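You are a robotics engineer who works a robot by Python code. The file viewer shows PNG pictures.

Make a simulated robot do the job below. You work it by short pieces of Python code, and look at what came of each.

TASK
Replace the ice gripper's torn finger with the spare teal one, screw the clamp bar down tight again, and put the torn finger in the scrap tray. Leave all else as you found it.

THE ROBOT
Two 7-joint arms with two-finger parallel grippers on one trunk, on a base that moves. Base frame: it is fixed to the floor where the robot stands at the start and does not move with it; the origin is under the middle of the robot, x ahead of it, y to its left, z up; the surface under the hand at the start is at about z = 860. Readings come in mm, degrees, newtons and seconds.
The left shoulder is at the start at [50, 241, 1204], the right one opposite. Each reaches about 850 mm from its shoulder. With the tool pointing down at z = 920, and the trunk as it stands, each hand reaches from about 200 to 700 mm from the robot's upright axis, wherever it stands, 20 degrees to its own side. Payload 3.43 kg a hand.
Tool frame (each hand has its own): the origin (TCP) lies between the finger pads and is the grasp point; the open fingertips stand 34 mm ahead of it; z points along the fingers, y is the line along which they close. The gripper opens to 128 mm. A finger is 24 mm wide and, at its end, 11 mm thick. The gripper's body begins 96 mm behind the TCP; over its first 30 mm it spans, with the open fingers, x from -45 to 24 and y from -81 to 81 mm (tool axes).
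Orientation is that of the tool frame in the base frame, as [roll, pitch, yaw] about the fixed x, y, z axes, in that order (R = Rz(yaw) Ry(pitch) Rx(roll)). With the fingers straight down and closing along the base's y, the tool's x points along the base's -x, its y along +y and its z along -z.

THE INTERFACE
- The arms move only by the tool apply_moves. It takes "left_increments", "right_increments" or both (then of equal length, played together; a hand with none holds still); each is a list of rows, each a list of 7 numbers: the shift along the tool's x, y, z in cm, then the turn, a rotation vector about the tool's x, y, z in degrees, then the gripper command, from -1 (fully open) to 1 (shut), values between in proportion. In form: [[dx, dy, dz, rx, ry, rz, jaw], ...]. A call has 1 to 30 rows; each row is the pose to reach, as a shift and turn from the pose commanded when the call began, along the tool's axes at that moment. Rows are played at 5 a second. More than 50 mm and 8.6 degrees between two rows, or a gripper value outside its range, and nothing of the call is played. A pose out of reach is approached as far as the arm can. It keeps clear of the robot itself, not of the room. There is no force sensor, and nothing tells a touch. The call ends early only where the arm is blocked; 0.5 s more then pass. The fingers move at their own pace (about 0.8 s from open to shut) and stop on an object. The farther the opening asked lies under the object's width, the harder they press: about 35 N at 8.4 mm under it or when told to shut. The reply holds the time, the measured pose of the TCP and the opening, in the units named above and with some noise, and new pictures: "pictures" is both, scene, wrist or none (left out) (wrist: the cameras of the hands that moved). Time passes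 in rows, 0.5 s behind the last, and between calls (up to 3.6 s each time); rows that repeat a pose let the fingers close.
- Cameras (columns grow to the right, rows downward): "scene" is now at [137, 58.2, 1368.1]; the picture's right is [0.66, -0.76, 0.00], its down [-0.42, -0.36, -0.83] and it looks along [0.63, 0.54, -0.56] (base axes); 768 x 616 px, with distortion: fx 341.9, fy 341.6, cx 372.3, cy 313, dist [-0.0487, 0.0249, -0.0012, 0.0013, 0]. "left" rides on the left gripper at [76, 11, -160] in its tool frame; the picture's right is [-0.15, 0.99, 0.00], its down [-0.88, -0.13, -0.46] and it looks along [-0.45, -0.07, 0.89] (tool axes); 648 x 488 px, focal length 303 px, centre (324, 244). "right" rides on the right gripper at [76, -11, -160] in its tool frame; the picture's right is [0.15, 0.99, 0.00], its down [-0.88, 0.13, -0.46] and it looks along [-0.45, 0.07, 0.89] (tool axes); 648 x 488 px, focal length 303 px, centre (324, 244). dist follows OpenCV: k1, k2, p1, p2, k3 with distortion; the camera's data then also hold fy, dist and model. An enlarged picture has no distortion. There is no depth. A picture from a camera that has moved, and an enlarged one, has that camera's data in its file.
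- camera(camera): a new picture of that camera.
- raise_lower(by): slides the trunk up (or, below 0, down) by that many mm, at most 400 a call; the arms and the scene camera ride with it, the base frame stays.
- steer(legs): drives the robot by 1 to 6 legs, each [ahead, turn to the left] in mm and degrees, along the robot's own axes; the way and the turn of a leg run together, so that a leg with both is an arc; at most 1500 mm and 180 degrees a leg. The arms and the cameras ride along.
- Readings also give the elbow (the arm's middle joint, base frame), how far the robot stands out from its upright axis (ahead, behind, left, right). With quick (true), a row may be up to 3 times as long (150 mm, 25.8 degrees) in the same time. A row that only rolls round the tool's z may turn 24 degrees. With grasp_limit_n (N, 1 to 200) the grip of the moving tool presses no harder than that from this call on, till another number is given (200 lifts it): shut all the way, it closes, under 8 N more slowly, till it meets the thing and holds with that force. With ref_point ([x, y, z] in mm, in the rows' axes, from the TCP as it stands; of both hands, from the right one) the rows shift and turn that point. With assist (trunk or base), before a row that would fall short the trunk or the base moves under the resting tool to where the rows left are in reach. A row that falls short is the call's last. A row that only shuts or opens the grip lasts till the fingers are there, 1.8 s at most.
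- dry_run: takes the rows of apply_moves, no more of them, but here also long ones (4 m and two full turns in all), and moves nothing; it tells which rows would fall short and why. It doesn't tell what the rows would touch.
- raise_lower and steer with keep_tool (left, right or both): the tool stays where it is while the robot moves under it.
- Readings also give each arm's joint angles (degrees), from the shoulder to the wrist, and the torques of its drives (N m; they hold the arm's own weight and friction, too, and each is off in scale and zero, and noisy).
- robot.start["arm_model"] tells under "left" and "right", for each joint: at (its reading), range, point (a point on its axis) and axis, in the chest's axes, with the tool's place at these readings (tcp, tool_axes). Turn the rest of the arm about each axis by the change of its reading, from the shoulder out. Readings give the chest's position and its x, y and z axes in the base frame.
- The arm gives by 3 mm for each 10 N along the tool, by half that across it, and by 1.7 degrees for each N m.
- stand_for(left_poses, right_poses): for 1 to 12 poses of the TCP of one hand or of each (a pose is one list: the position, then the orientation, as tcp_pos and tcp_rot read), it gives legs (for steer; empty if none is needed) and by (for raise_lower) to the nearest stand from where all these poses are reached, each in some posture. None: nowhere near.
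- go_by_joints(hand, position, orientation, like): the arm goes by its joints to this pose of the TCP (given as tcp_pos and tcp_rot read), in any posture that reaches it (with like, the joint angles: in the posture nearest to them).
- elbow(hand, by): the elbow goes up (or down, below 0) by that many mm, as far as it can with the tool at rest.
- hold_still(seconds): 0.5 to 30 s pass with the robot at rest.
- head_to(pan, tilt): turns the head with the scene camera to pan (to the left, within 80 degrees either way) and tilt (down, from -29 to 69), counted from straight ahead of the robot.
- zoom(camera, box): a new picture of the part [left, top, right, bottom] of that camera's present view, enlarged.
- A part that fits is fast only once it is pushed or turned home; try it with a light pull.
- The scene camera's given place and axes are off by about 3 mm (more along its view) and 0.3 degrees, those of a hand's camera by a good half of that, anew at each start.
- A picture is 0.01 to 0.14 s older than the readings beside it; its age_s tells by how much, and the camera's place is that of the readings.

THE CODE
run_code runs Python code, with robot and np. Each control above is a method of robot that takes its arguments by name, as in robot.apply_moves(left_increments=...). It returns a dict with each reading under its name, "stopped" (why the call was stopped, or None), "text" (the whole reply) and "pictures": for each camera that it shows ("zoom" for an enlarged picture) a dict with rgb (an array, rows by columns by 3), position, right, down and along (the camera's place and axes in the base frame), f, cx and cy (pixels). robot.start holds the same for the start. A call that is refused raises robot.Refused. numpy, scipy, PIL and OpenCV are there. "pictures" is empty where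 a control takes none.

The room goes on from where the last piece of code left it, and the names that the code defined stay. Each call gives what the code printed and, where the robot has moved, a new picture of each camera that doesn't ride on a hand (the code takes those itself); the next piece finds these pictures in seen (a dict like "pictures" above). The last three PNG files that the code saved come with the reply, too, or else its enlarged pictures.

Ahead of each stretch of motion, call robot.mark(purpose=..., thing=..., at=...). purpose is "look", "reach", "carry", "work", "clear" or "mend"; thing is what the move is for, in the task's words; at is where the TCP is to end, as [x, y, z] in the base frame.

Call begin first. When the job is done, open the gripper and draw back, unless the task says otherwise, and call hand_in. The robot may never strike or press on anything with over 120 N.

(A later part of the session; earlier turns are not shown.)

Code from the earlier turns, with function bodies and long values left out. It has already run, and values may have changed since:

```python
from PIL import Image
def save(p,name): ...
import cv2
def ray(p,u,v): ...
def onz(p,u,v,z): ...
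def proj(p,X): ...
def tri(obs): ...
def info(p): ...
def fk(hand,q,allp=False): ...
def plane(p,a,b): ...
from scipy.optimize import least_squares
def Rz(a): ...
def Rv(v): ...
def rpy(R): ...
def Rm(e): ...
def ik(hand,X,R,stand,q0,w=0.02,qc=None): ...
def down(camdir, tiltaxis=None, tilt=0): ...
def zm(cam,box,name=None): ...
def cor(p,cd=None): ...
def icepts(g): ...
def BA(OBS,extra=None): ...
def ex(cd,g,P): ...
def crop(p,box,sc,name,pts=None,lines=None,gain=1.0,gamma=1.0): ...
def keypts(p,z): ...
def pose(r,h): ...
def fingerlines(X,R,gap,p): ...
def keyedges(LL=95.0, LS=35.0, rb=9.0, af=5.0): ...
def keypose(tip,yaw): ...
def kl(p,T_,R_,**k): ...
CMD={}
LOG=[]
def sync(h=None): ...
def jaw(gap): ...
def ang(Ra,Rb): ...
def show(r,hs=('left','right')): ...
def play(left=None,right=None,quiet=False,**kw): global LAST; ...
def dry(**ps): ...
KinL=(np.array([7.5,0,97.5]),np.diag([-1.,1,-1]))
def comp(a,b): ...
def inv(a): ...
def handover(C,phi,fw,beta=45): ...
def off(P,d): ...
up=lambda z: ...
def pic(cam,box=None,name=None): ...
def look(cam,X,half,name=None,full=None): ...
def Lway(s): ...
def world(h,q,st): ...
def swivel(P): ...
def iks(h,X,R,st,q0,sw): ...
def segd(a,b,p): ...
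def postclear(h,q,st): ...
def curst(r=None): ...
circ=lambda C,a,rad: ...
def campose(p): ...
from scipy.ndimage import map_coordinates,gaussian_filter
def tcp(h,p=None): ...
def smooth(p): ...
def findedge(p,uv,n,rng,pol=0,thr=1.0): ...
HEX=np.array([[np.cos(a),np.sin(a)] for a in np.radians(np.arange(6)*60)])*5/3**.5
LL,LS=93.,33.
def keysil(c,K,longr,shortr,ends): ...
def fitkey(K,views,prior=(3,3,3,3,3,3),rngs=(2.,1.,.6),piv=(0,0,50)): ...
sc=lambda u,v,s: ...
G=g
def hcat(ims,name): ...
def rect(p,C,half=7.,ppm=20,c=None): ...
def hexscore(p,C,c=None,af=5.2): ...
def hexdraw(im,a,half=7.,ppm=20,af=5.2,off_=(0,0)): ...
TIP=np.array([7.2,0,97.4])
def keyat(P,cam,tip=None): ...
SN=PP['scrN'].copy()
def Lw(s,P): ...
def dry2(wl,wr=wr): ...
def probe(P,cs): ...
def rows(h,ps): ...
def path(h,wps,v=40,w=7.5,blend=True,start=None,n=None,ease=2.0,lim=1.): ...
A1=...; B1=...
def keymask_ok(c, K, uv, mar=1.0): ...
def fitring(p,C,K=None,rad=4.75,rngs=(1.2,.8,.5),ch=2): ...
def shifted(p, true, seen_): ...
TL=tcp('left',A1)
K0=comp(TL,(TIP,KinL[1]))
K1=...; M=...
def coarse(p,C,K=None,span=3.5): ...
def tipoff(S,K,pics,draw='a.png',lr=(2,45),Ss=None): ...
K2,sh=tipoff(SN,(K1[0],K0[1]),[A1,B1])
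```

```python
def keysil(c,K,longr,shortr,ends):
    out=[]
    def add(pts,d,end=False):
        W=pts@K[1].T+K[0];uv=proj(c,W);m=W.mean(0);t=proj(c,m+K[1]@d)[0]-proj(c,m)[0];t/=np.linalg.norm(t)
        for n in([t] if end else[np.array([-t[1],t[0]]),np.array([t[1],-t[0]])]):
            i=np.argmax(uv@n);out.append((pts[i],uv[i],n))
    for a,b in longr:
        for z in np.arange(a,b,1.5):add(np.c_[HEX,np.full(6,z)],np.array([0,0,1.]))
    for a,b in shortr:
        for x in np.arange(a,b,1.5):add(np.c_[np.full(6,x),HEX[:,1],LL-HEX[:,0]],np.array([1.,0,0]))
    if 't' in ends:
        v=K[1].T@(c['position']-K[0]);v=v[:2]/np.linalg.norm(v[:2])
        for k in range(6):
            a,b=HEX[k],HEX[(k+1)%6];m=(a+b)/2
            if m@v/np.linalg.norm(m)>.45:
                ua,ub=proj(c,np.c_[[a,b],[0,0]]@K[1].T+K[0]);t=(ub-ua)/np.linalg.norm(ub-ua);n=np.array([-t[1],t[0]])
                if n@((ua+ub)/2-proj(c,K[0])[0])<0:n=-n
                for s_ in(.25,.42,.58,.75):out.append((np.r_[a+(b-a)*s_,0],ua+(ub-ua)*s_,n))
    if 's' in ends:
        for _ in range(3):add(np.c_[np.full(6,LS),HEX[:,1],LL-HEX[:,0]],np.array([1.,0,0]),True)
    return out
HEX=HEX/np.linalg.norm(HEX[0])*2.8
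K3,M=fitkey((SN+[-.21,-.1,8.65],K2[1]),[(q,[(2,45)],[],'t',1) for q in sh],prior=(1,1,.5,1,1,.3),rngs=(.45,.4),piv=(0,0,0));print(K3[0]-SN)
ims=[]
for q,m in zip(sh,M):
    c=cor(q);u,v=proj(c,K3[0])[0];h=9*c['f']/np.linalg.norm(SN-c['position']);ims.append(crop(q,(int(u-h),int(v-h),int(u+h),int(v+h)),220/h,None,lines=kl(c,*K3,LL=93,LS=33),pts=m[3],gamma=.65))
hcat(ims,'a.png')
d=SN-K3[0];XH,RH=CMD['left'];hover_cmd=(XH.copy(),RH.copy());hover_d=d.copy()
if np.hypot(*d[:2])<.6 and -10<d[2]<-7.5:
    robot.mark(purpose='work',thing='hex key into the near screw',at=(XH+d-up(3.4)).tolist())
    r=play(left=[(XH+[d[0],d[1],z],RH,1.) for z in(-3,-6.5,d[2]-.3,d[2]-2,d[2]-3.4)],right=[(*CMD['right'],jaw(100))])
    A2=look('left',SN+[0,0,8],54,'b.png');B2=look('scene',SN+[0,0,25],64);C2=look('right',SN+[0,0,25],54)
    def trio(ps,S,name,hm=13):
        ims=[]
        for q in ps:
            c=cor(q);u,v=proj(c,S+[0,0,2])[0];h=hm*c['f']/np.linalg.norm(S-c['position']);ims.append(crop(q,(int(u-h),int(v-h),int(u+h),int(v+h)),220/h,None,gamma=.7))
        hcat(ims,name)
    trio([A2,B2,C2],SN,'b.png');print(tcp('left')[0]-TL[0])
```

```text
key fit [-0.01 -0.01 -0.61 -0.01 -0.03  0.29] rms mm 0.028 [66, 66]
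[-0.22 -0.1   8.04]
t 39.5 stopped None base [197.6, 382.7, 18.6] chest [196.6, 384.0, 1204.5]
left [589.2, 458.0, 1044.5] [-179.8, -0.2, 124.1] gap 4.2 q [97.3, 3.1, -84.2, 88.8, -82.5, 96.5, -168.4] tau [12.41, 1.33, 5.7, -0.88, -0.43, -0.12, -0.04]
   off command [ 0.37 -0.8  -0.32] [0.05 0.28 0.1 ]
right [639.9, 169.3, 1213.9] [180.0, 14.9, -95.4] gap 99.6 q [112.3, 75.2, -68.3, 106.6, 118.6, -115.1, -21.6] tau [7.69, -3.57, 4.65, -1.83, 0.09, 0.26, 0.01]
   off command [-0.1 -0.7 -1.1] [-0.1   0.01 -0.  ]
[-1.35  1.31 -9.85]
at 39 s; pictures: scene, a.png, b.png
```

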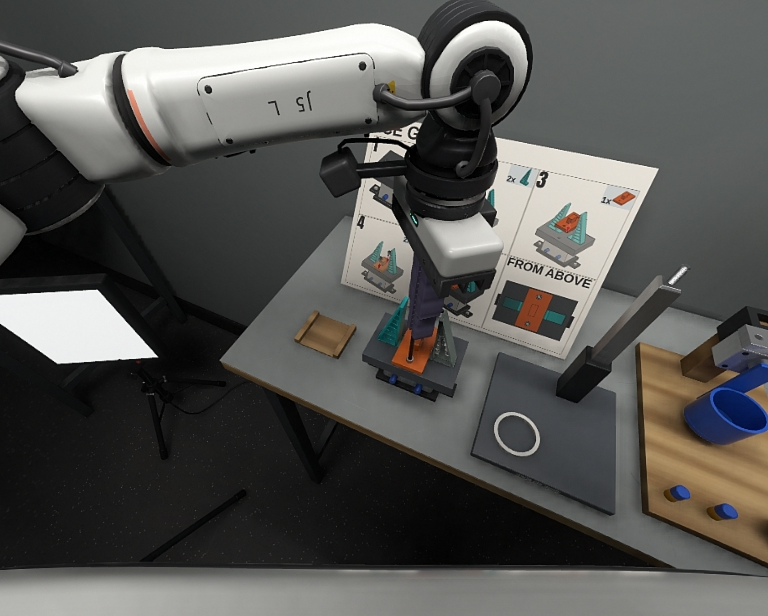

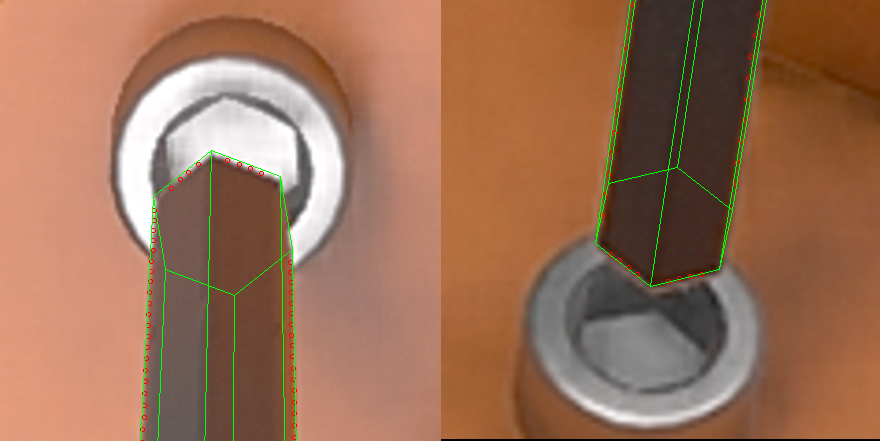

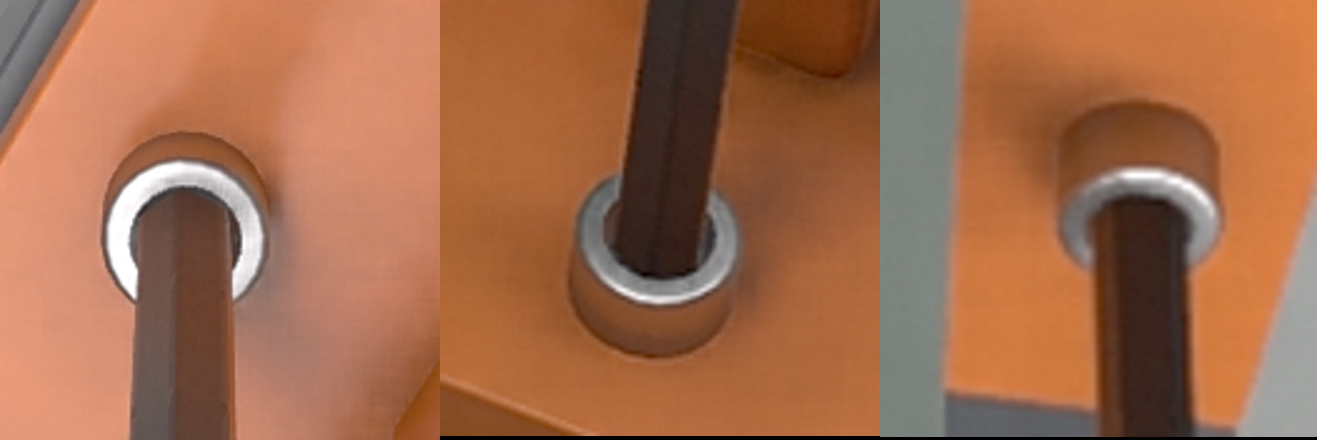

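```python
def shiftof(p1,p2,box):
    a=cv2.cvtColor(np.asarray(p1['rgb']).astype(np.uint8),cv2.COLOR_RGB2GRAY)[box[1]:box[3],box[0]:box[2]];b=cv2.cvtColor(np.asarray(p2['rgb']).astype(np.uint8),cv2.COLOR_RGB2GRAY)
    m=cv2.matchTemplate(b,a,cv2.TM_CCOEFF_NORMED);y,x=np.unravel_index(np.argmax(m),m.shape);return np.array([x-box[0],y-box[1]]),m.max()
s1,q1_=shiftof(B1,B2,(400,60,540,130));s0,q0_=shiftof(B1,B2,(230,440,460,590));Xf=SN+[0,0,115]
print('finger moved px',s1-s0,q1_,q0_,'expected for 11.4',proj(cor(B1),Xf-up(11.4))-proj(cor(B1),Xf))
AX={'N':CMD['left'][0]+CMD['left'][1]@TIP};CAM=124.-360;print(AX['N'],ang(CMD['left'][1],down(CAM)))
def turn(P,c0,c1,step,dz=0.,ease=1.0):
    N=max(1,int(np.ceil(abs(c1-c0)/step+ease-1e-9)));sp=np.minimum(1,np.minimum(np.arange(N)+.5,N-np.arange(N)-.5)/max(ease,1e-6));s=np.cumsum(sp);s/=s[-1]
    return [(*keyat(np.asarray(P)+up(dz*u),c0+(c1-c0)*u),1.) for u in s]
def brief(r,tag=''):
    print(tag,'t',r['time_s'],'cmd',round(CAM,1),'yaw',r['left_tcp_rot'][2],'q7',r['left_joint angles'][6],'tau7',r['left_joint torques'][6],'tau56',r['left_joint torques'][4:6],'gap',r['left_finger_gap'],'off',(pose(r,'left')[0]-CMD['left'][0]).round(1),r['stopped'])
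robot.mark(purpose='work',thing='near screw of the clamp bar (loosen)',at=keyat(AX['N'],CAM+20)[0].tolist())
for k in range(2):
    r=play(left=turn(AX['N'],CAM,CAM+10,4,ease=0),quiet=True);CAM+=10;brief(r)
A3=look('left',SN+[0,0,8],70,'a.png');B3=look('scene',SN+[0,0,45],64,'b.png');C3=look('right',SN+[0,0,45],54,'c.png')
```

```text
finger moved px [-8 34] 0.8523887 0.9897646 expected for 11.4 [[-6.63 40.2 ]]
[584.81 464.77 947.42] 0.0
 t 40.7 cmd -226.0 yaw 133.9 q7 -158.8 tau7 -0.01 tau56 [-0.39, 0.0] gap 4.2 off [ 0.5 -0.2  1.2] None
 t 41.7 cmd -216.0 yaw 143.8 q7 -149.1 tau7 0.05 tau56 [-0.39, 0.03] gap 4.2 off [-0.   0.1  1.9] None
at 42 s; pictures: scene, a.png, b.png, c.png
```

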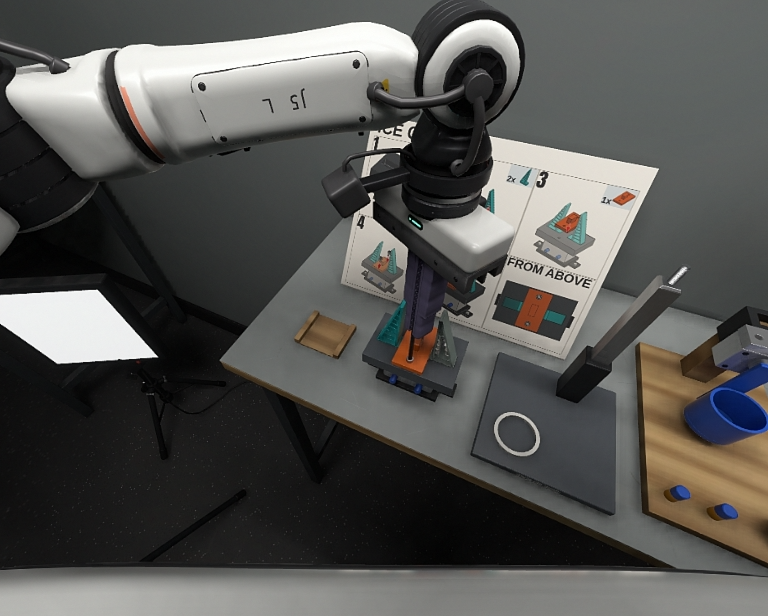

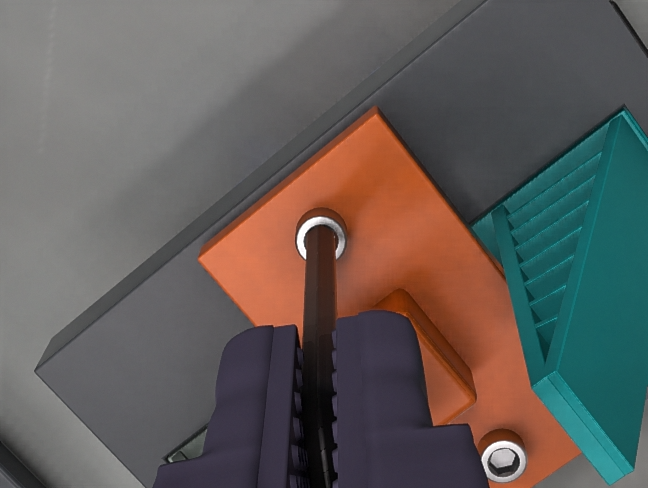

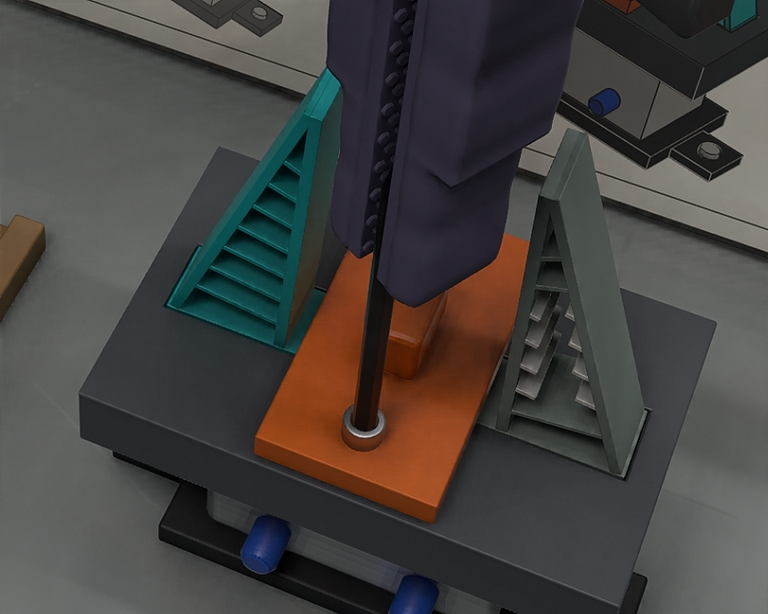

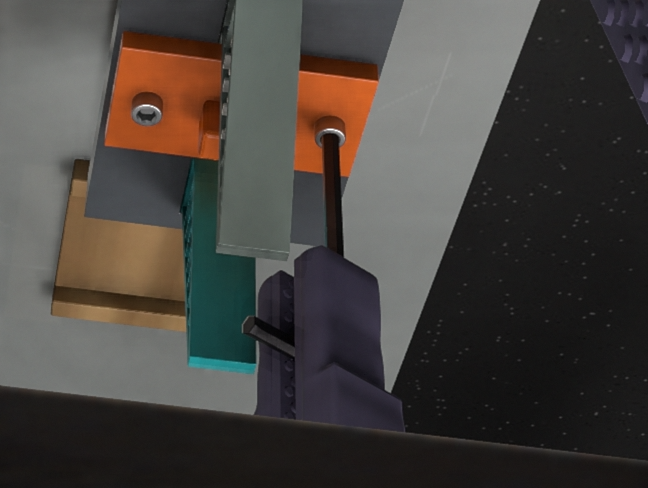

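```python
Kw=(K3[0]+np.array([.54,-3.06,0])*(257-8)/257,K3[1]);Kw,M=fitkey(Kw,[(A1,[(2,45)],[],'t',1)],prior=(1,1,.01,.01,.3,.1),rngs=(.45,.4),piv=(0,0,0))
KC=comp(inv(campose(cor(A1))),Kw)
def keyL(p): return comp(campose(cor(p)),KC)
def depthL(p,S):
    K=keyL(p);Sg=K[0]+K[1]@[0,0,np.clip((K[1].T@(S-K[0]))[2],-12,4)]
    Cs,rad,e,rm=fitring(p,coarse(p,Sg),K,rad=4.56,rngs=(.6,.45));c=cor(p)
    o=K[1].T@(c['position']-K[0]);q=K[1].T@(Cs-K[0]);d=q-o;t=-(o[:2]@d[:2])/(d[:2]@d[:2]);x=o+t*d
    return x,rad,Cs
for p in(A2,A3):print(depthL(p,SN)[:2])
# the short arm, seen by the right hand's camera and the head camera
sh3=[]
for p in(B3,C3):
    Cs,rad,e,rm=fitring(p,coarse(p,SN),(SN,K3[1]),rad=4.56,rngs=(.6,.45));sh3.append(shifted(p,SN,Cs));print(Cs-SN)
K4,M=fitkey((SN-up(2.5),Rz(20)@K3[1]),[(sh3[0],[(9,50)],[],'',1),(sh3[1],[(9,50)],[(22,31)],'s',0)],prior=(.3,.3,2,1,1,3),rngs=(1.2,.8,.6),piv=(0,0,0))
print(K4[0]-SN,np.degrees(K4[1][:2,2]),np.degrees(np.arctan2(-K4[1][1,0],-K4[1][0,0])))
crop(C3,(200,90,400,400),3,'a.png',lines=kl(cor(sh3[1]),*K4,LL=93,LS=33),pts=M[1][3],gamma=.6)
```

```text
key fit [ 0.06  0.02  0.   -0.    0.27  0.02] rms mm 0.053 [66]
(array([-0.05, -0.25,  3.27]), np.float64(4.54790235565914))
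(array([-0.07, -0.39,  3.26]), np.float64(4.54575809227243))
[0.1  0.18 0.  ]
[-2.5   1.65  0.  ]
key fit [ 0.11  0.14 -1.34 -0.22 -0.57  0.94] rms mm 0.147 [54, 71]
[ 0.17  0.04 -3.84] [-0.62  0.78] 145.57021368404855
at 42 s; pictures: a.png
```

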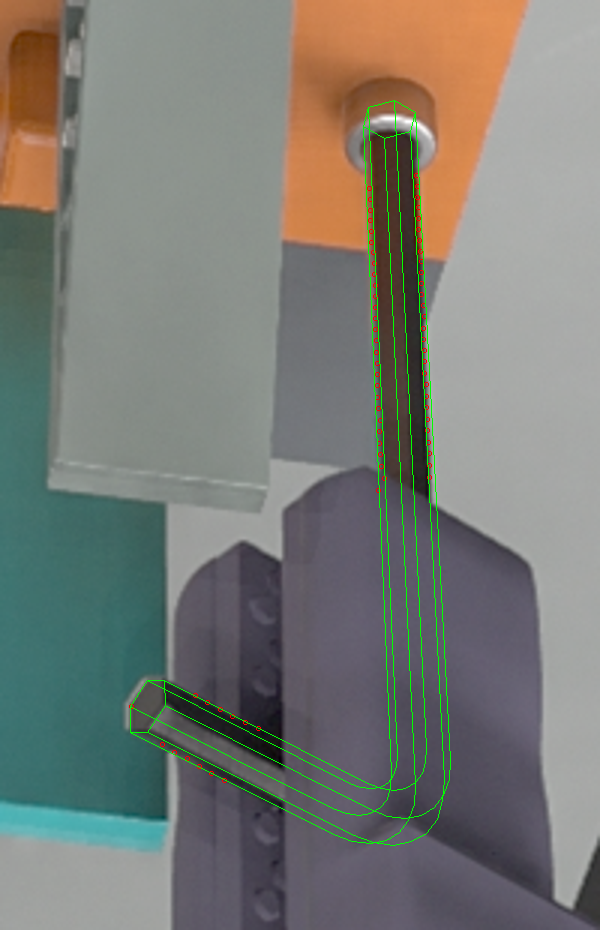

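```python
for st_ in(10,15):
    r=play(left=turn(AX['N'],CAM,CAM+st_,5,ease=0),quiet=True);CAM+=st_;brief(r)
    if abs(r['left_joint torques'][6])>.7 or r['left_finger_gap']>5.5:break
A3=look('left',SN+[0,0,8],70,'a.png');B3=look('scene',SN+[0,0,45],64,'b.png');C3=look('right',SN+[0,0,45],54,'c.png');print(depthL(A3,SN)[:2])
trio([A3,B3,C3],SN,'a.png')
```

```text
t 42.5 cmd -206.0 yaw 154.0 q7 -139.1 tau7 0.1 tau56 [-0.53, -0.23] gap 4.2 off [-0.2 -0.6  1.9] None
 t 43.5 cmd -191.0 yaw 169.1 q7 -124.4 tau7 0.04 tau56 [-0.62, -0.22] gap 4.2 off [-0.4 -1.   0.5] None
(array([-0.07, -0.39,  3.21]), np.float64(4.551001007250611))
at 43 s; pictures: scene, b.png, c.png, a.png
```

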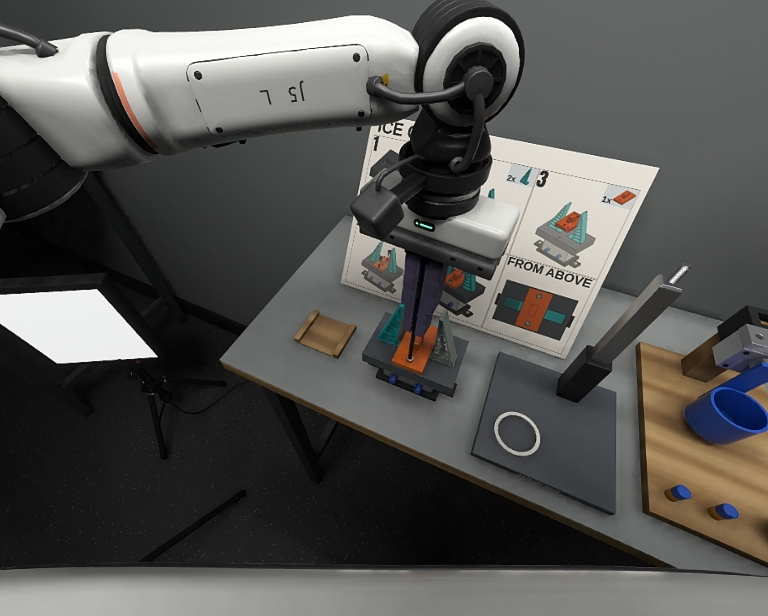

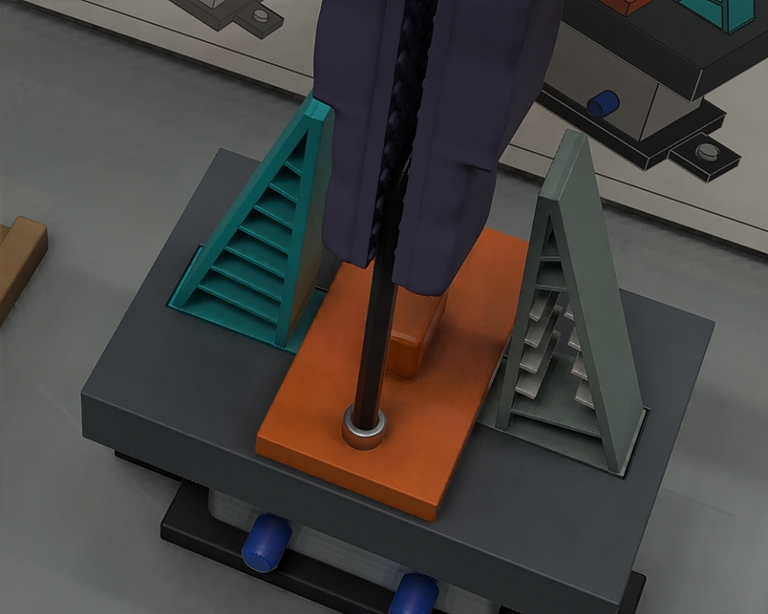

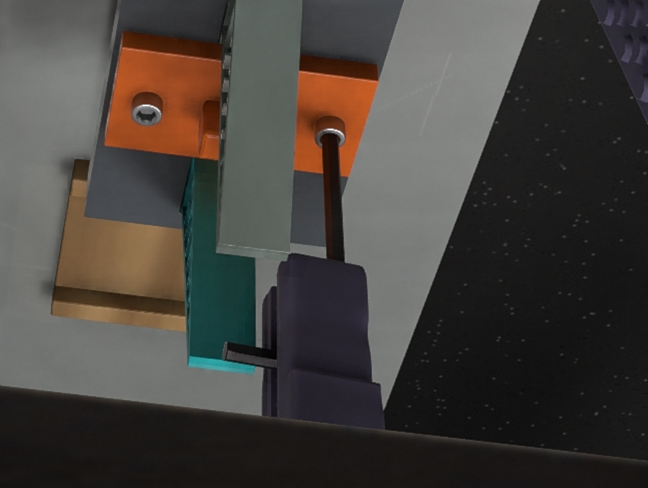

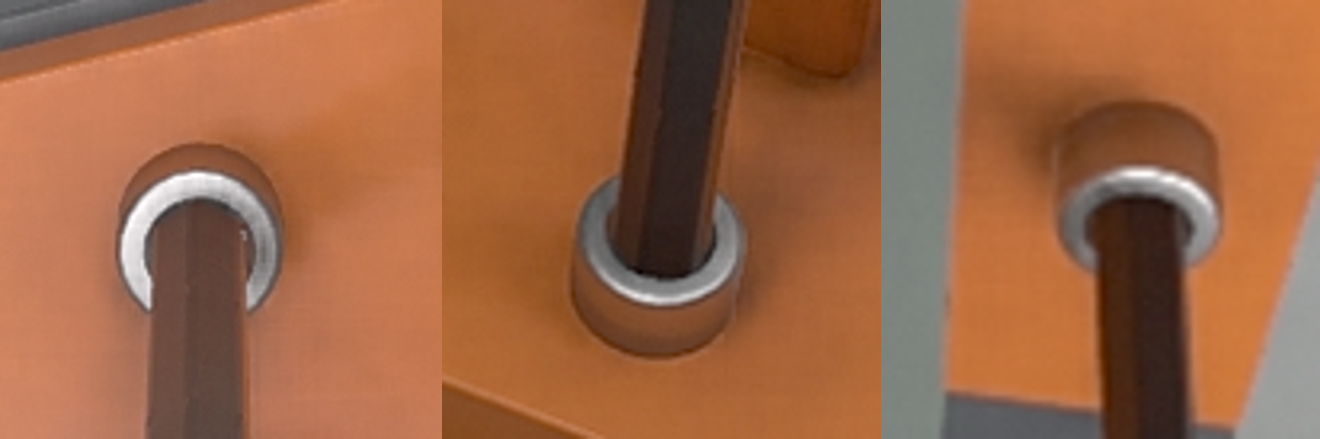

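```python
def playq(ps,**kw):
    try:return play(left=ps,quiet=True,**kw)
    except robot.Refused as e:
        print('refused:',str(e)[:160]);return play(left=ps,quiet=True,quick=True,**kw)
P=AX['N'].copy();ps=turn(P,CAM,88,20,dz=.8);CAM=88;P=P+up(.8);print(len(ps))
r=playq(ps);brief(r)
A4=look('left',SN+[0,0,8],54);B4=look('scene',SN+[0,0,25],64);C4=look('right',SN+[0,0,25],54);print(depthL(A4,SN)[:2]);trio([A4,B4,C4],SN,'a.png')
ps=[(*keyat(P+up(z),CAM-b),1.) for z,b in((2,2),(5.5,3))]+turn(P+up(7),CAM-3,CAM-306,23);CAM-=306
r=play(left=ps,quiet=True,quick=True);brief(r)
A5=look('left',SN+[0,0,8],54);B5=look('scene',SN+[0,0,25],64);C5=look('right',SN+[0,0,25],54);print(depthL(A5,SN)[:2]);trio([A5,B5,C5],SN,'b.png')
```

```text
15
refused: row 2 steps farther than a row can; nothing moved
 t 46.8 cmd 88 yaw 88.5 q7 149.2 tau7 0.06 tau56 [-0.13, 0.0] gap 4.2 off [ 0.7 -0.7  0.7] None
(array([-0.03, -0.15,  3.31]), np.float64(4.574498475325252))
 t 50.7 cmd -218 yaw 142.1 q7 -150.6 tau7 -0.07 tau56 [-0.02, 0.01] gap 4.2 off [ 0.7 -1.3  0.5] None
(array([-0.27, -1.35, -8.08]), np.float64(4.555567429525906))
at 51 s; pictures: scene, a.png, b.png
```

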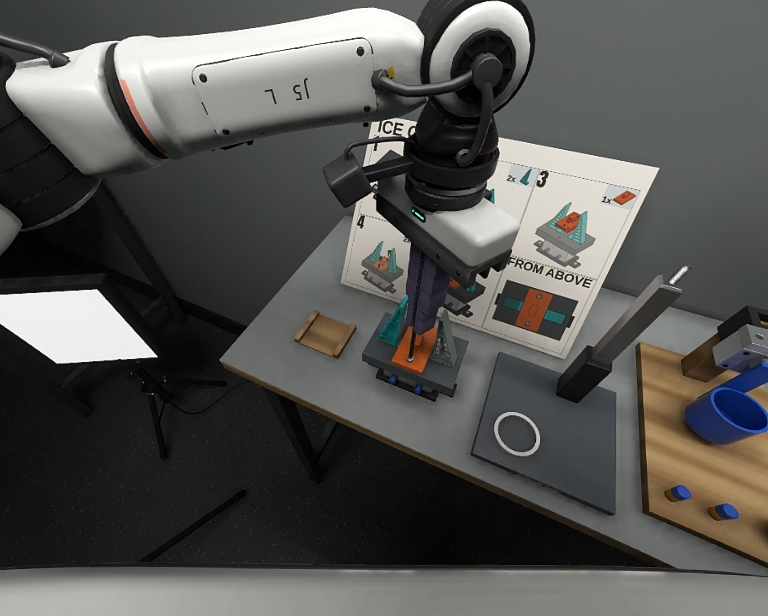

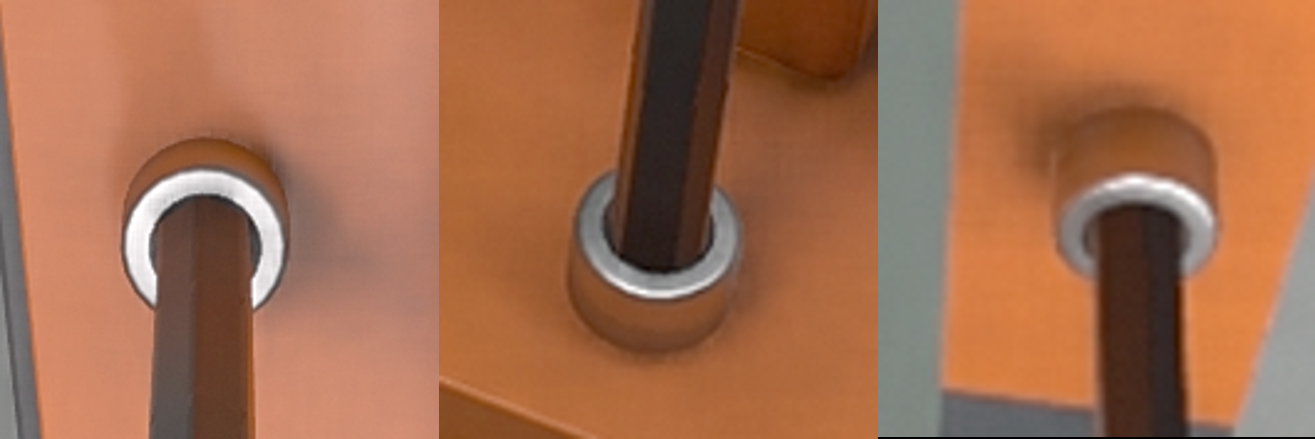

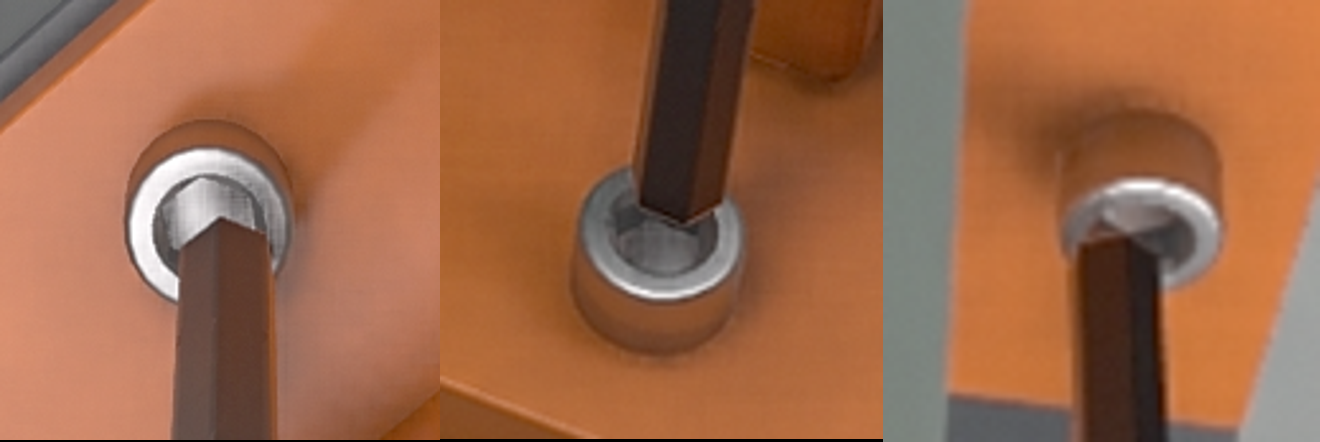

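```python
def W_(v): return np.asarray(v,float)@Rz(G[3]).T+G[:3]
px,py=G[4],G[5]
PLATE=[((-px,-py,0),(px,-py,0)),((-px,py,0),(px,py,0)),((-px,-py,0),(-px,-24,0)),((-px,24,0),(-px,py,0)),((px,-py,0),(px,-24,0)),((px,24,0),(px,py,0))]
bx,by,bt=G[6:9]
BAR=[((-bx,-by,bt),(-bx,by,bt)),((bx,-by,bt),(bx,by,bt)),((-bx,-by,bt),(-12,-by,bt)),((12,-by,bt),(bx,-by,bt)),((-bx,by,bt),(-12,by,bt)),((12,by,bt),(bx,by,bt))]
def reg(p,segs=None,rngs=(3.5,1.2,.6),verbose=False):
    q=dict(p);smooth(q);p['sm']=q['sm'];segs=segs or BAR;c=cor(q);s=c['f']/np.linalg.norm(G[:3]-c['position']);tot=np.zeros(2)
    for rg in rngs:
        c=cor(q);N=[];D=[]
        for a,b in segs:
            a,b=W_(a),W_(b);n_=int(np.linalg.norm(b-a)/2);uv=proj(c,a+np.outer(np.linspace(.08,.92,n_),b-a));t=uv[-1]-uv[0];t/=np.linalg.norm(t);n=np.array([-t[1],t[0]])
            for u in uv:
                e=findedge(q,u,n,max(2.5,rg*s),0,1.5)
                if e is not None:N.append(n);D.append((e-u)@n)
        N=np.array(N);D=np.array(D);so=least_squares(lambda d:(N@d-D)/(.08*s),np.zeros(2),loss='cauchy') if rg<2 else None
        if so is None:
            g=np.arange(-rg*s,rg*s,.5);U,V=np.meshgrid(g,g);E=np.exp(-((N[:,0,None,None]*U+N[:,1,None,None]*V-D[:,None,None])/(.3*s))**2).sum(0);i=np.unravel_index(np.argmax(E),E.shape);d=np.array([U[i],V[i]])
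        else:d=so.x
        q['cx']+=d[0];q['cy']+=d[1];tot+=d
    if verbose:print('  reg',p['cam'],(tot/s).round(2),len(D),'inliers',int((abs(so.fun)<2).sum()))
    return q
def head(S,pics,K=None,segs=None,verbose=False):
    obs=[];qs=[]
    for p in pics:
        q=reg(p,segs,verbose=verbose);Cs,rad,e,rm=fitring(q,coarse(q,S,span=2.5),K,rad=4.56,rngs=(.6,.45));c=cor(q);obs.append((c,*proj(c,Cs)[0]));qs.append(q)
    X,e=tri(obs);return X,e,[shifted(q,X,onz(c,u,v,X[2])) for q,(c,u,v) in zip(qs,obs)]
for nm,ps_ in(('tight',(A2,B2,C2)),('hover0',(A1,B1)),('end of stroke',(A4,B4,C4)),('now',(A5,B5,C5))):
    X,e,qs=head(SN,ps_,(SN,K3[1]),verbose=True);print(nm,X-SN,e)
Kc=keyL(qs[0]);print('key by left',Kc[0]-X)
K5,M=fitkey((X+[0,-1,3.6],Kc[1]),[(q,[(5,45)],[],'',1) for q in qs],prior=(2,2,.01,1,1,.1),rngs=(1.5,.8,.5),piv=(0,0,0));print(K5[0]-X,np.degrees(K5[1][:2,2]))
K5,M=fitkey(K5,[(q,[(2,45)],[],'t',1) for q in qs],prior=(2,2,1,1,1,.1),rngs=(.7,.5,.4),piv=(0,0,0));print(K5[0]-X,np.degrees(K5[1][:2,2]))
def overlay(qs,K,M,name):
    ims=[]
    for q,m in zip(qs,M):
        c=cor(q);u,v=proj(c,K[0])[0];h=9*c['f']/np.linalg.norm(K[0]-c['position']);ims.append(crop(q,(int(u-h),int(v-h),int(u+h),int(v+h)),200/h,None,lines=kl(c,*K,LL=93,LS=33),pts=m[3],gamma=.65))
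    hcat(ims,name)
overlay(qs,K5,M,'a.png')
hcat([hexdraw(rect(q,X,ppm=30),CAM,ppm=30) for q in qs],'b.png')
```

```text
reg left [-2.5   1.23] 42 inliers 36
  reg scene [-0.26  0.35] 63 inliers 42
  reg right [0.92 0.8 ] 66 inliers 44
tight [-0.52 -0.2   1.27] [0.61 0.28 0.86]
  reg left [-1.    2.98] 43 inliers 43
  reg scene [-0.29  0.23] 67 inliers 49
hover0 [ 0.13 -0.07  0.64] [0.04 0.04]
  reg left [-1.44  1.63] 38 inliers 35
  reg scene [-0.38  0.24] 71 inliers 42
  reg right [0.88 0.82] 66 inliers 44
end of stroke [-0.41 -0.21  1.91] [0.7  0.28 0.92]
  reg left [-0.9   0.12] 47 inliers 35
  reg scene [-0.27  0.35] 65 inliers 42
  reg right [2.43 0.96] 84 inliers 47
now [ 0.22 -0.19  1.38] [0.1  0.16 0.08]
key by left [ 1.2  -0.67  3.81]
key fit [ 0.87  1.57 -0.   -0.23 -0.35  0.02] rms mm 0.117 [54, 54, 54]
[ 1.64 -0.28  3.6 ] [-0.36  0.51]
key fit [-0.04  0.08 -0.5   0.12  0.06  0.03] rms mm 0.096 [65, 63, 66]
[ 1.66 -0.19  3.1 ] [-0.39  0.38]
at 51 s; pictures: a.png, b.png
```

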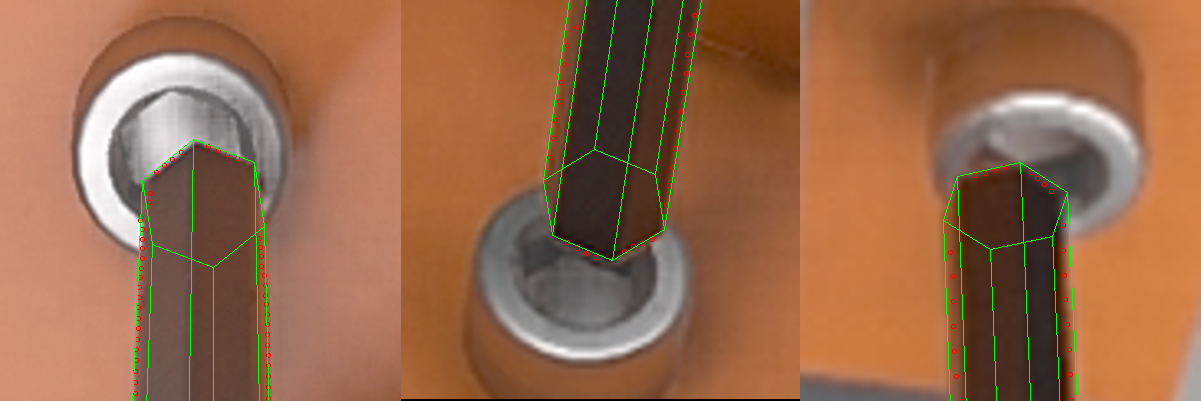

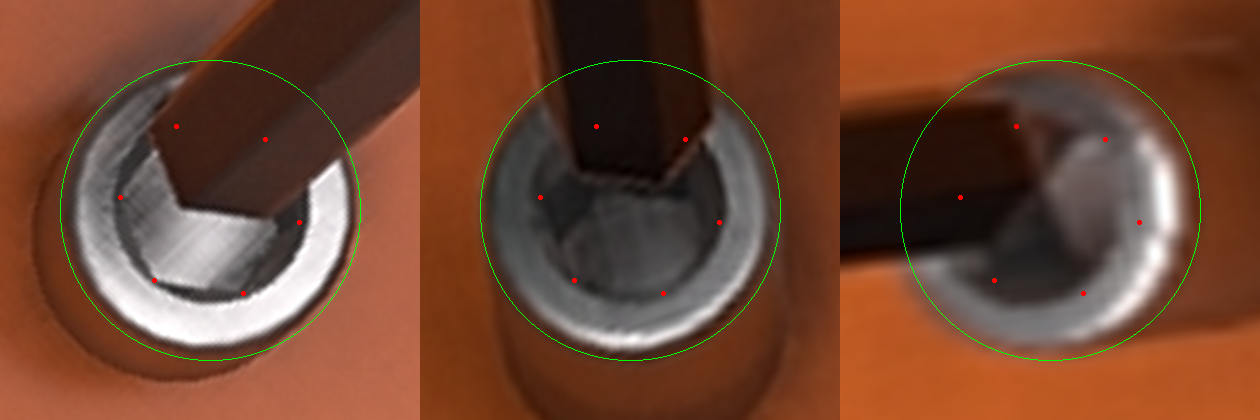

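```python
def measure(S,name=None,hexname=None,use=('left','scene','right'),zt=None,segs=None):
    ps=[look(c,S+[0,0,z],h) for c,z,h in(('left',8,54),('scene',25,64),('right',25,54)) if c in use]
    Kg=keyL(ps[0]);Kg=(S+[0,0,3 if zt is None else zt],Kg[1])
    X,e,qs=head(S,ps[:2],Kg,segs=segs)
    for p in ps[2:]:
        Cs,rad,e_,rm=fitring(p,coarse(p,X,span=4.5),Kg,rad=4.56,rngs=(.6,.45));qs.append(shifted(p,X,Cs))
    # tip from the left camera (the key is fixed in its picture), at the expected height
    c=cor(ps[0]);u,v=proj(c,keyL(ps[0])[0])[0];t0=onz(cor(qs[0]),u,v,X[2]+(3 if zt is None else zt))
    K,M=fitkey_((t0,Kg[1]),[(q,[(5,45)],[],'',1) for q in qs],prior=(2,2,.01,1,1,.1),rngs=(1.2,.7,.45),piv=(0,0,0))
    best=None
    for dz in np.arange(-2,2.1,1.):
        K2,M2=fitkey_((K[0]+up(dz),K[1]),[(q,[(2,45)],[],'t',1) for q in qs],prior=(1,1,.6,1,1,.1),rngs=(.45,.4),piv=(0,0,0))
        u2=proj(cor(qs[0]),K2[0])[0];sc_=np.hypot(*(u2-[u,v]))/6.9+FITQ[0]*2
        if best is None or sc_<best[0]:best=(sc_,K2,M2)
    _,K,M=best
    if name:overlay(qs,K,M,name)
    if hexname:hcat([hexdraw(rect(q,X,ppm=26),CAM,ppm=26) for q in qs],hexname)
    print('   head',(X-[S[0],S[1],950.5]).round(2),'res',e.round(2),'tip-head',(K[0]-X).round(2),'tilt',np.degrees(K[1][:2,2]).round(1),'q',round(best[0],2))
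    return X,K[0]-X,best[0],qs
FITQ=[0]
def fitkey_(K,views,prior,rngs,piv):
    K0=K;piv=np.array(piv,float);x=np.zeros(6)
    mk=lambda x:comp(K0,(x[:3]+piv-Rv(x[3:])@piv,Rv(x[3:])))
    for rg in rngs:
        M=[];K=mk(x);tot=0
        for p,lr,sr_,ends,pol in views:
            c=cor(p);sc=c['f']/np.linalg.norm(K[0]+K[1]@piv-c['position']);m=[]
            for X,uv,n in keysil(c,K,lr,sr_,ends):
                e=findedge(p,uv,n,max(2.5,rg*sc),pol);tot+=1
                if e is not None:m.append((X,e,n))
            if not m:m=[(X,uv,n)]
            M.append((c,sc,*map(np.array,zip(*m))))
        def f(x):
            K=mk(x);return np.concatenate([((proj(c,X@K[1].T+K[0])-e)*n).sum(1)/sc/.15 for c,sc,X,e,n in M]+[x/np.array(prior)])
        s=least_squares(f,x,loss='soft_l1');x=s.x
    FITQ[0]=1-np.sum(abs(s.fun[:-6])<1.6)/tot
    return mk(x),M
def axisP(): return CMD['left'][0]+CMD['left'][1]@TIP
def stroke(S,d,deg,depth=3.5,pitch=1.0,step=21):
    """d: tip minus head as measured; goes in, turns by deg"""
    global CAM
    P=axisP()-d;ps=[(*keyat(P+up(z),CAM),1.) for z in(min(d[2],3)*.6,.3,-1.6,-depth)]
    ps+=turn(P-up(depth),CAM,CAM+deg,step,dz=pitch*(deg-6*np.sign(deg))/360);CAM+=deg
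    r=play(left=ps,quiet=True,quick=True);brief(r)
    p=look('left',S+[0,0,8],54);x=depthL(p,S)[0];print('   depth',x.round(2));return r,x,p
def back(deg,lift=6.5):
    global CAM
    P=axisP();s=np.sign(deg);ps=[(*keyat(P+up(z),CAM+s*b),1.) for z,b in((1.5,2),(4.8,3))]+turn(P+up(lift),CAM+3*s,CAM+deg,23);CAM+=deg
    r=play(left=ps,quiet=True,quick=True)
    if r['stopped']:brief(r)
    return r
S=SN+[0,0,1.3];X,d,qq,qs=measure(S,'a.png');HN=[X[2]]
robot.mark(purpose='work',thing='near screw of the clamp bar (unscrew)',at=keyat(X,CAM)[0].tolist())
for k in range(2):
    if qq>1.0 or np.hypot(*d[:2])>2.5 or not 1.5<d[2]<4.5:print('odd');break
    r,x,p=stroke(X,d,306);back(-306);X,d,qq,qs=measure(X+up(.8),'b.png','c.png');HN.append(X[2])
print(np.array(HN)-950.5)
```

```text
head [ 0.1  -0.18  1.  ] res [0.04 0.04] tip-head [ 1.68 -0.21  2.94] tilt [-0.4  0.4] q 0.67
 t 55.2 cmd 88 yaw 88.3 q7 150.7 tau7 0.02 tau56 [0.0, 0.78] gap 4.2 off [ 0.3 -0.6 -0.2] None
   depth [0.05 0.29 1.  ]
   head [-0.05  0.11  2.02] res [0.09 0.09] tip-head [-1.73  1.98  3.84] tilt [-0.1  0.2] q 0.98
odd
[1.   2.02]
at 59 s; pictures: scene, a.png, b.png, c.png
```

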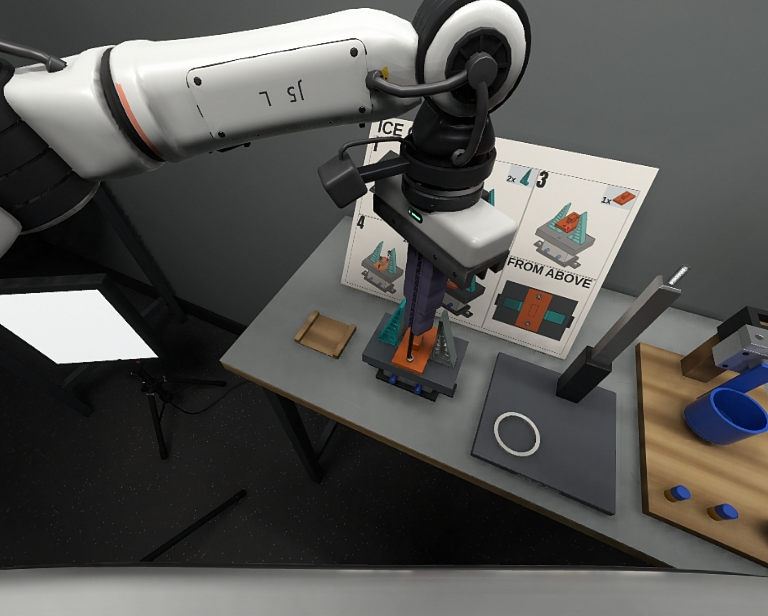

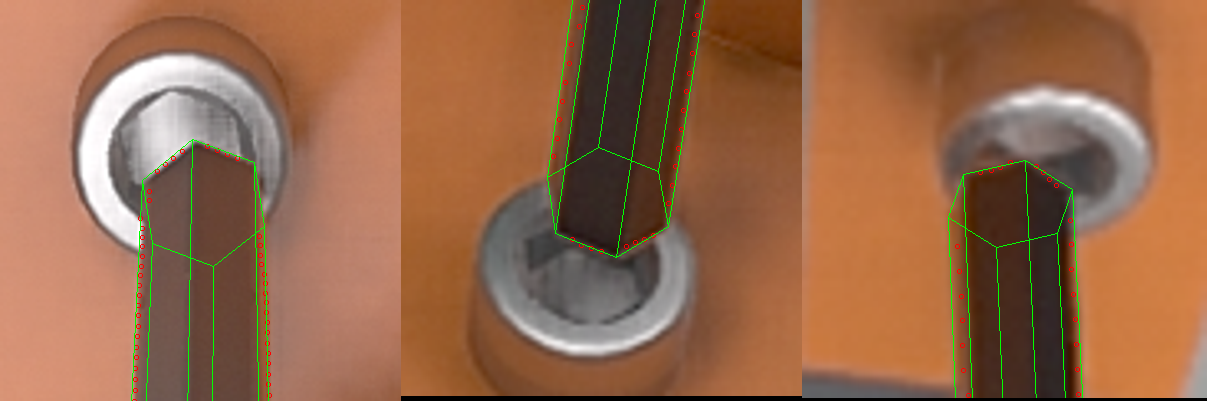

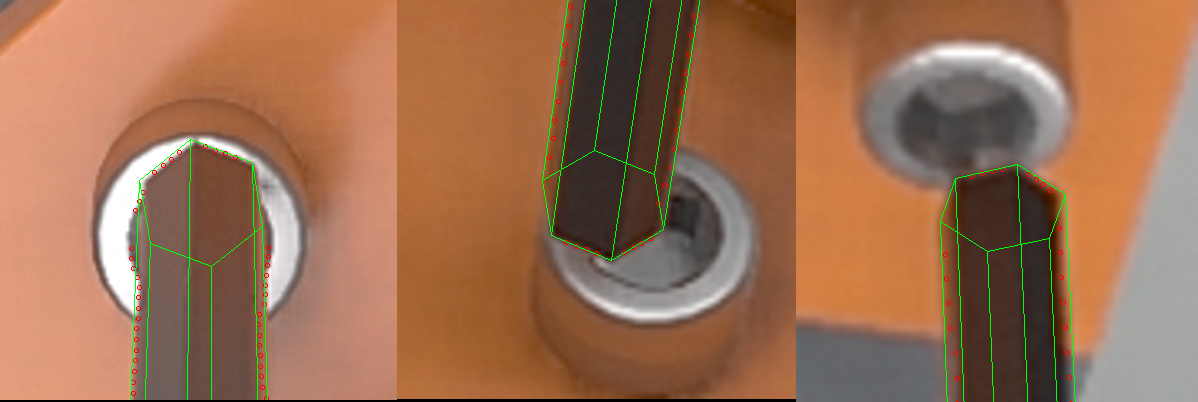

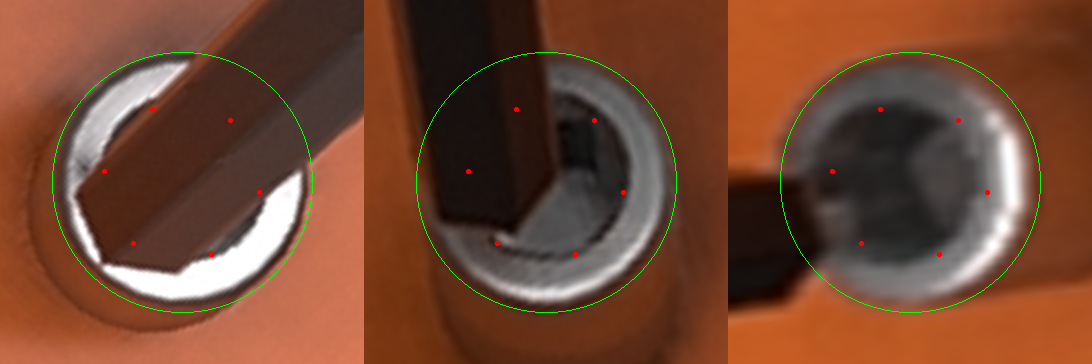

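```python
X,d,qq,qs=measure(X,'b.png','c.png')
for r_ in LOG[-9:]:print(r_['time_s'],r_['left_tcp_pos'],r_['left_tcp_rot'],r_['left_joint angles'],r_['chest position'],r_['robot x, y, heading'])
print(CMD['left'][0],tcp('left')[0],axisP())
save(p,'a.png')
```

```text
head [-0.    0.    2.03] res [0.09 0.09] tip-head [-1.69  2.    3.78] tilt [-0.2  0.2] q 1.01
39.5 [589.2, 458.0, 1044.5] [-179.8, -0.2, 124.1] [97.3, 3.1, -84.2, 88.8, -82.5, 96.5, -168.4] [196.6, 384.0, 1204.5] [197.6, 382.7, 18.6]
40.7 [590.3, 459.4, 1046.0] [-179.7, -0.2, 133.9] [97.5, 3.3, -84.5, 88.7, -82.2, 96.2, -158.8] [196.7, 384.0, 1204.5] [197.6, 382.7, 18.6]
41.7 [590.6, 460.6, 1046.7] [-179.6, 0.0, 143.8] [97.7, 3.8, -84.7, 89.0, -82.0, 95.6, -149.1] [196.7, 384.1, 1204.5] [197.7, 382.7, 18.6]
42.5 [591.1, 461.0, 1046.7] [-180.0, -0.2, 154.0] [98.1, 3.6, -85.2, 88.8, -81.8, 95.5, -139.1] [196.6, 383.9, 1204.5] [197.6, 382.7, 18.6]
43.5 [591.5, 462.4, 1045.3] [-180.0, -0.2, 169.1] [99.6, 3.9, -86.6, 88.8, -80.3, 94.2, -124.4] [196.8, 384.8, 1203.3] [197.7, 382.7, 18.6]
46.8 [585.3, 456.9, 1046.3] [-179.9, 0.1, 88.5] [119.8, 1.1, -108.6, 90.3, -58.9, 74.2, 149.2] [196.3, 384.7, 1205.5] [197.7, 382.7, 18.6]
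50.7 [591.2, 459.0, 1053.1] [180.0, -0.1, 142.1] [98.0, 3.2, -83.6, 88.4, -82.2, 97.0, -150.6] [197.8, 383.9, 1203.8] [197.7, 382.7, 18.6]
55.2 [583.2, 457.2, 1046.8] [179.7, 0.4, 88.3] [118.2, 2.0, -106.4, 90.9, -61.2, 75.6, 150.7] [196.8, 383.9, 1205.7] [197.7, 382.7, 18.6]
58.9 [588.8, 462.2, 1054.2] [180.0, 0.1, 142.1] [97.3, 3.7, -82.7, 89.4, -82.7, 97.7, -150.2] [196.6, 384.1, 1205.8] [197.7, 382.7, 18.6]
[ 588.8   460.55 1053.51] [ 588.96  462.17 1054.64] [583.13 464.98 956.11]
at 59 s; pictures: b.png, c.png, a.png
```

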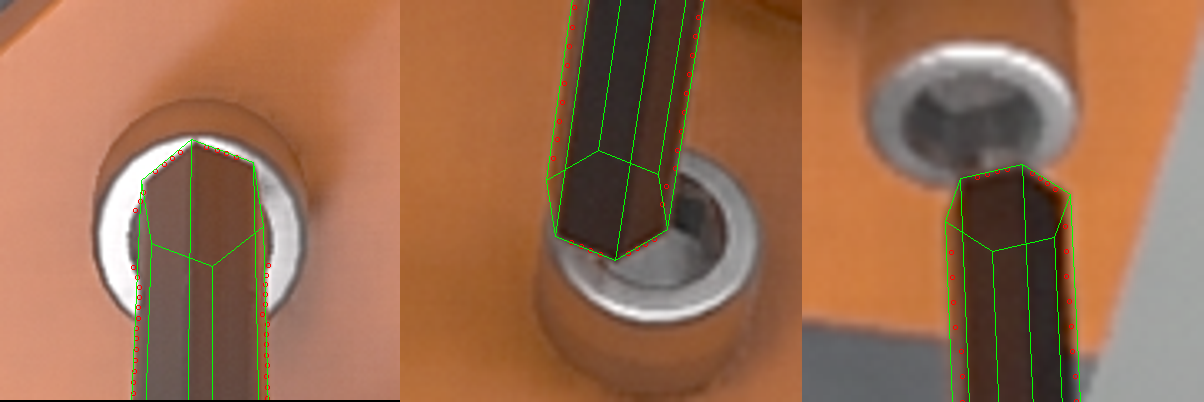

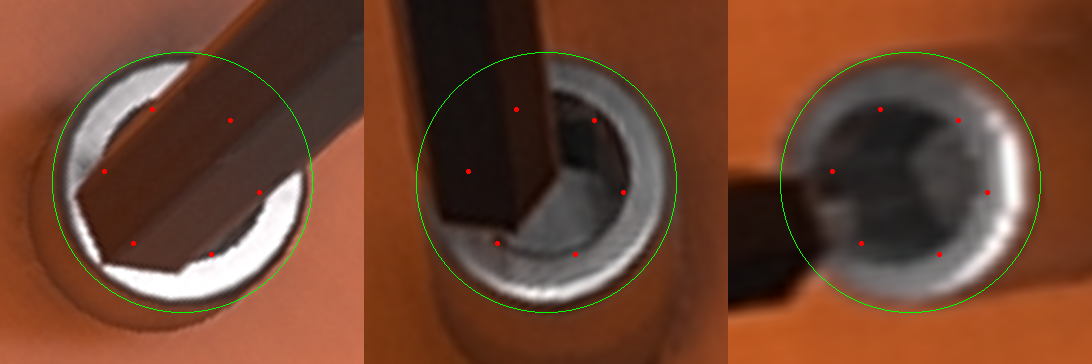

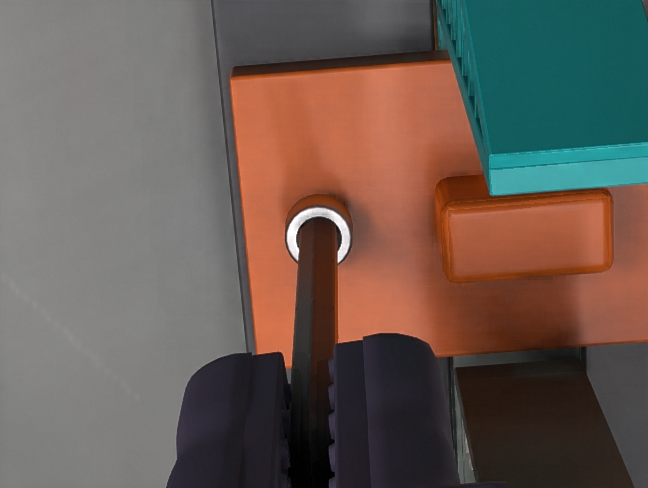

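```python
IDEAL={'N':[np.array([584.8,464.8]),np.array([583.1,465.0]),axisP()[:2]-d[:2]],'F':[]}
def stroke(key,S,d,deg,depth=3.7,pitch=1.1,step=20):
    global CAM
    P=axisP()-d;ps=[(*keyat(P+up(z),CAM),1.) for z in(min(d[2],3)*.75,1.2,0,-1.8,-depth)]
    m=np.r_[np.mean(IDEAL[key],0)-P[:2],0];tt=turn(P-up(depth),CAM,CAM+deg,step,dz=pitch*(deg-6*np.sign(deg))/360)
    ps+=[(X+m*min(1,(i+1)/6),R,j) for i,(X,R,j) in enumerate(tt)];CAM+=deg
    r=play(left=ps,quiet=True,quick=True);brief(r)
    p=look('left',S+[0,0,8],54);x=depthL(p,S)[0];print('   depth',x.round(2));return r,x,p
def cycle(key,X,d,deg,H,rise=1.0,**k):
    r,x,p=stroke(key,X,d,deg,**k);back(-deg);X,d,qq,qs=measure(X+up(rise*np.sign(deg)*.8),'b.png','c.png');H.append(X[2]);IDEAL[key].append(axisP()[:2]-d[:2]);return X,d,qq
for k in range(2):
    if qq>1.3 or np.hypot(*d[:2])>3.2 or not 1.2<d[2]<5.5:print('odd');break
    X,d,qq=cycle('N',X,d,306,HN)
print(np.array(HN)-950.5)
```

```text
t 63.7 cmd 88 yaw 88.3 q7 151.8 tau7 0.03 tau56 [0.04, 0.29] gap 4.2 off [-1.1 -0.9 -0.3] None
   depth [-0.   -0.01  1.1 ]
   head [ 0.05 -0.01  2.67] res [0.02 0.02] tip-head [-0.43  0.18  4.19] tilt [0.3 0.1] q 0.95
 t 72.2 cmd 88 yaw 88.1 q7 152.2 tau7 0.01 tau56 [-0.11, -0.05] gap 4.2 off [0.  0.3 2.7] None
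   depth [-0.01 -0.03  1.2 ]
   head [-0.   -0.02  3.49] res [0. 0.] tip-head [0.94 0.42 3.7 ] tilt [-0.4  0.2] q 0.87
[1.   2.02 2.67 3.49]
at 76 s; pictures: scene, b.png, c.png
```

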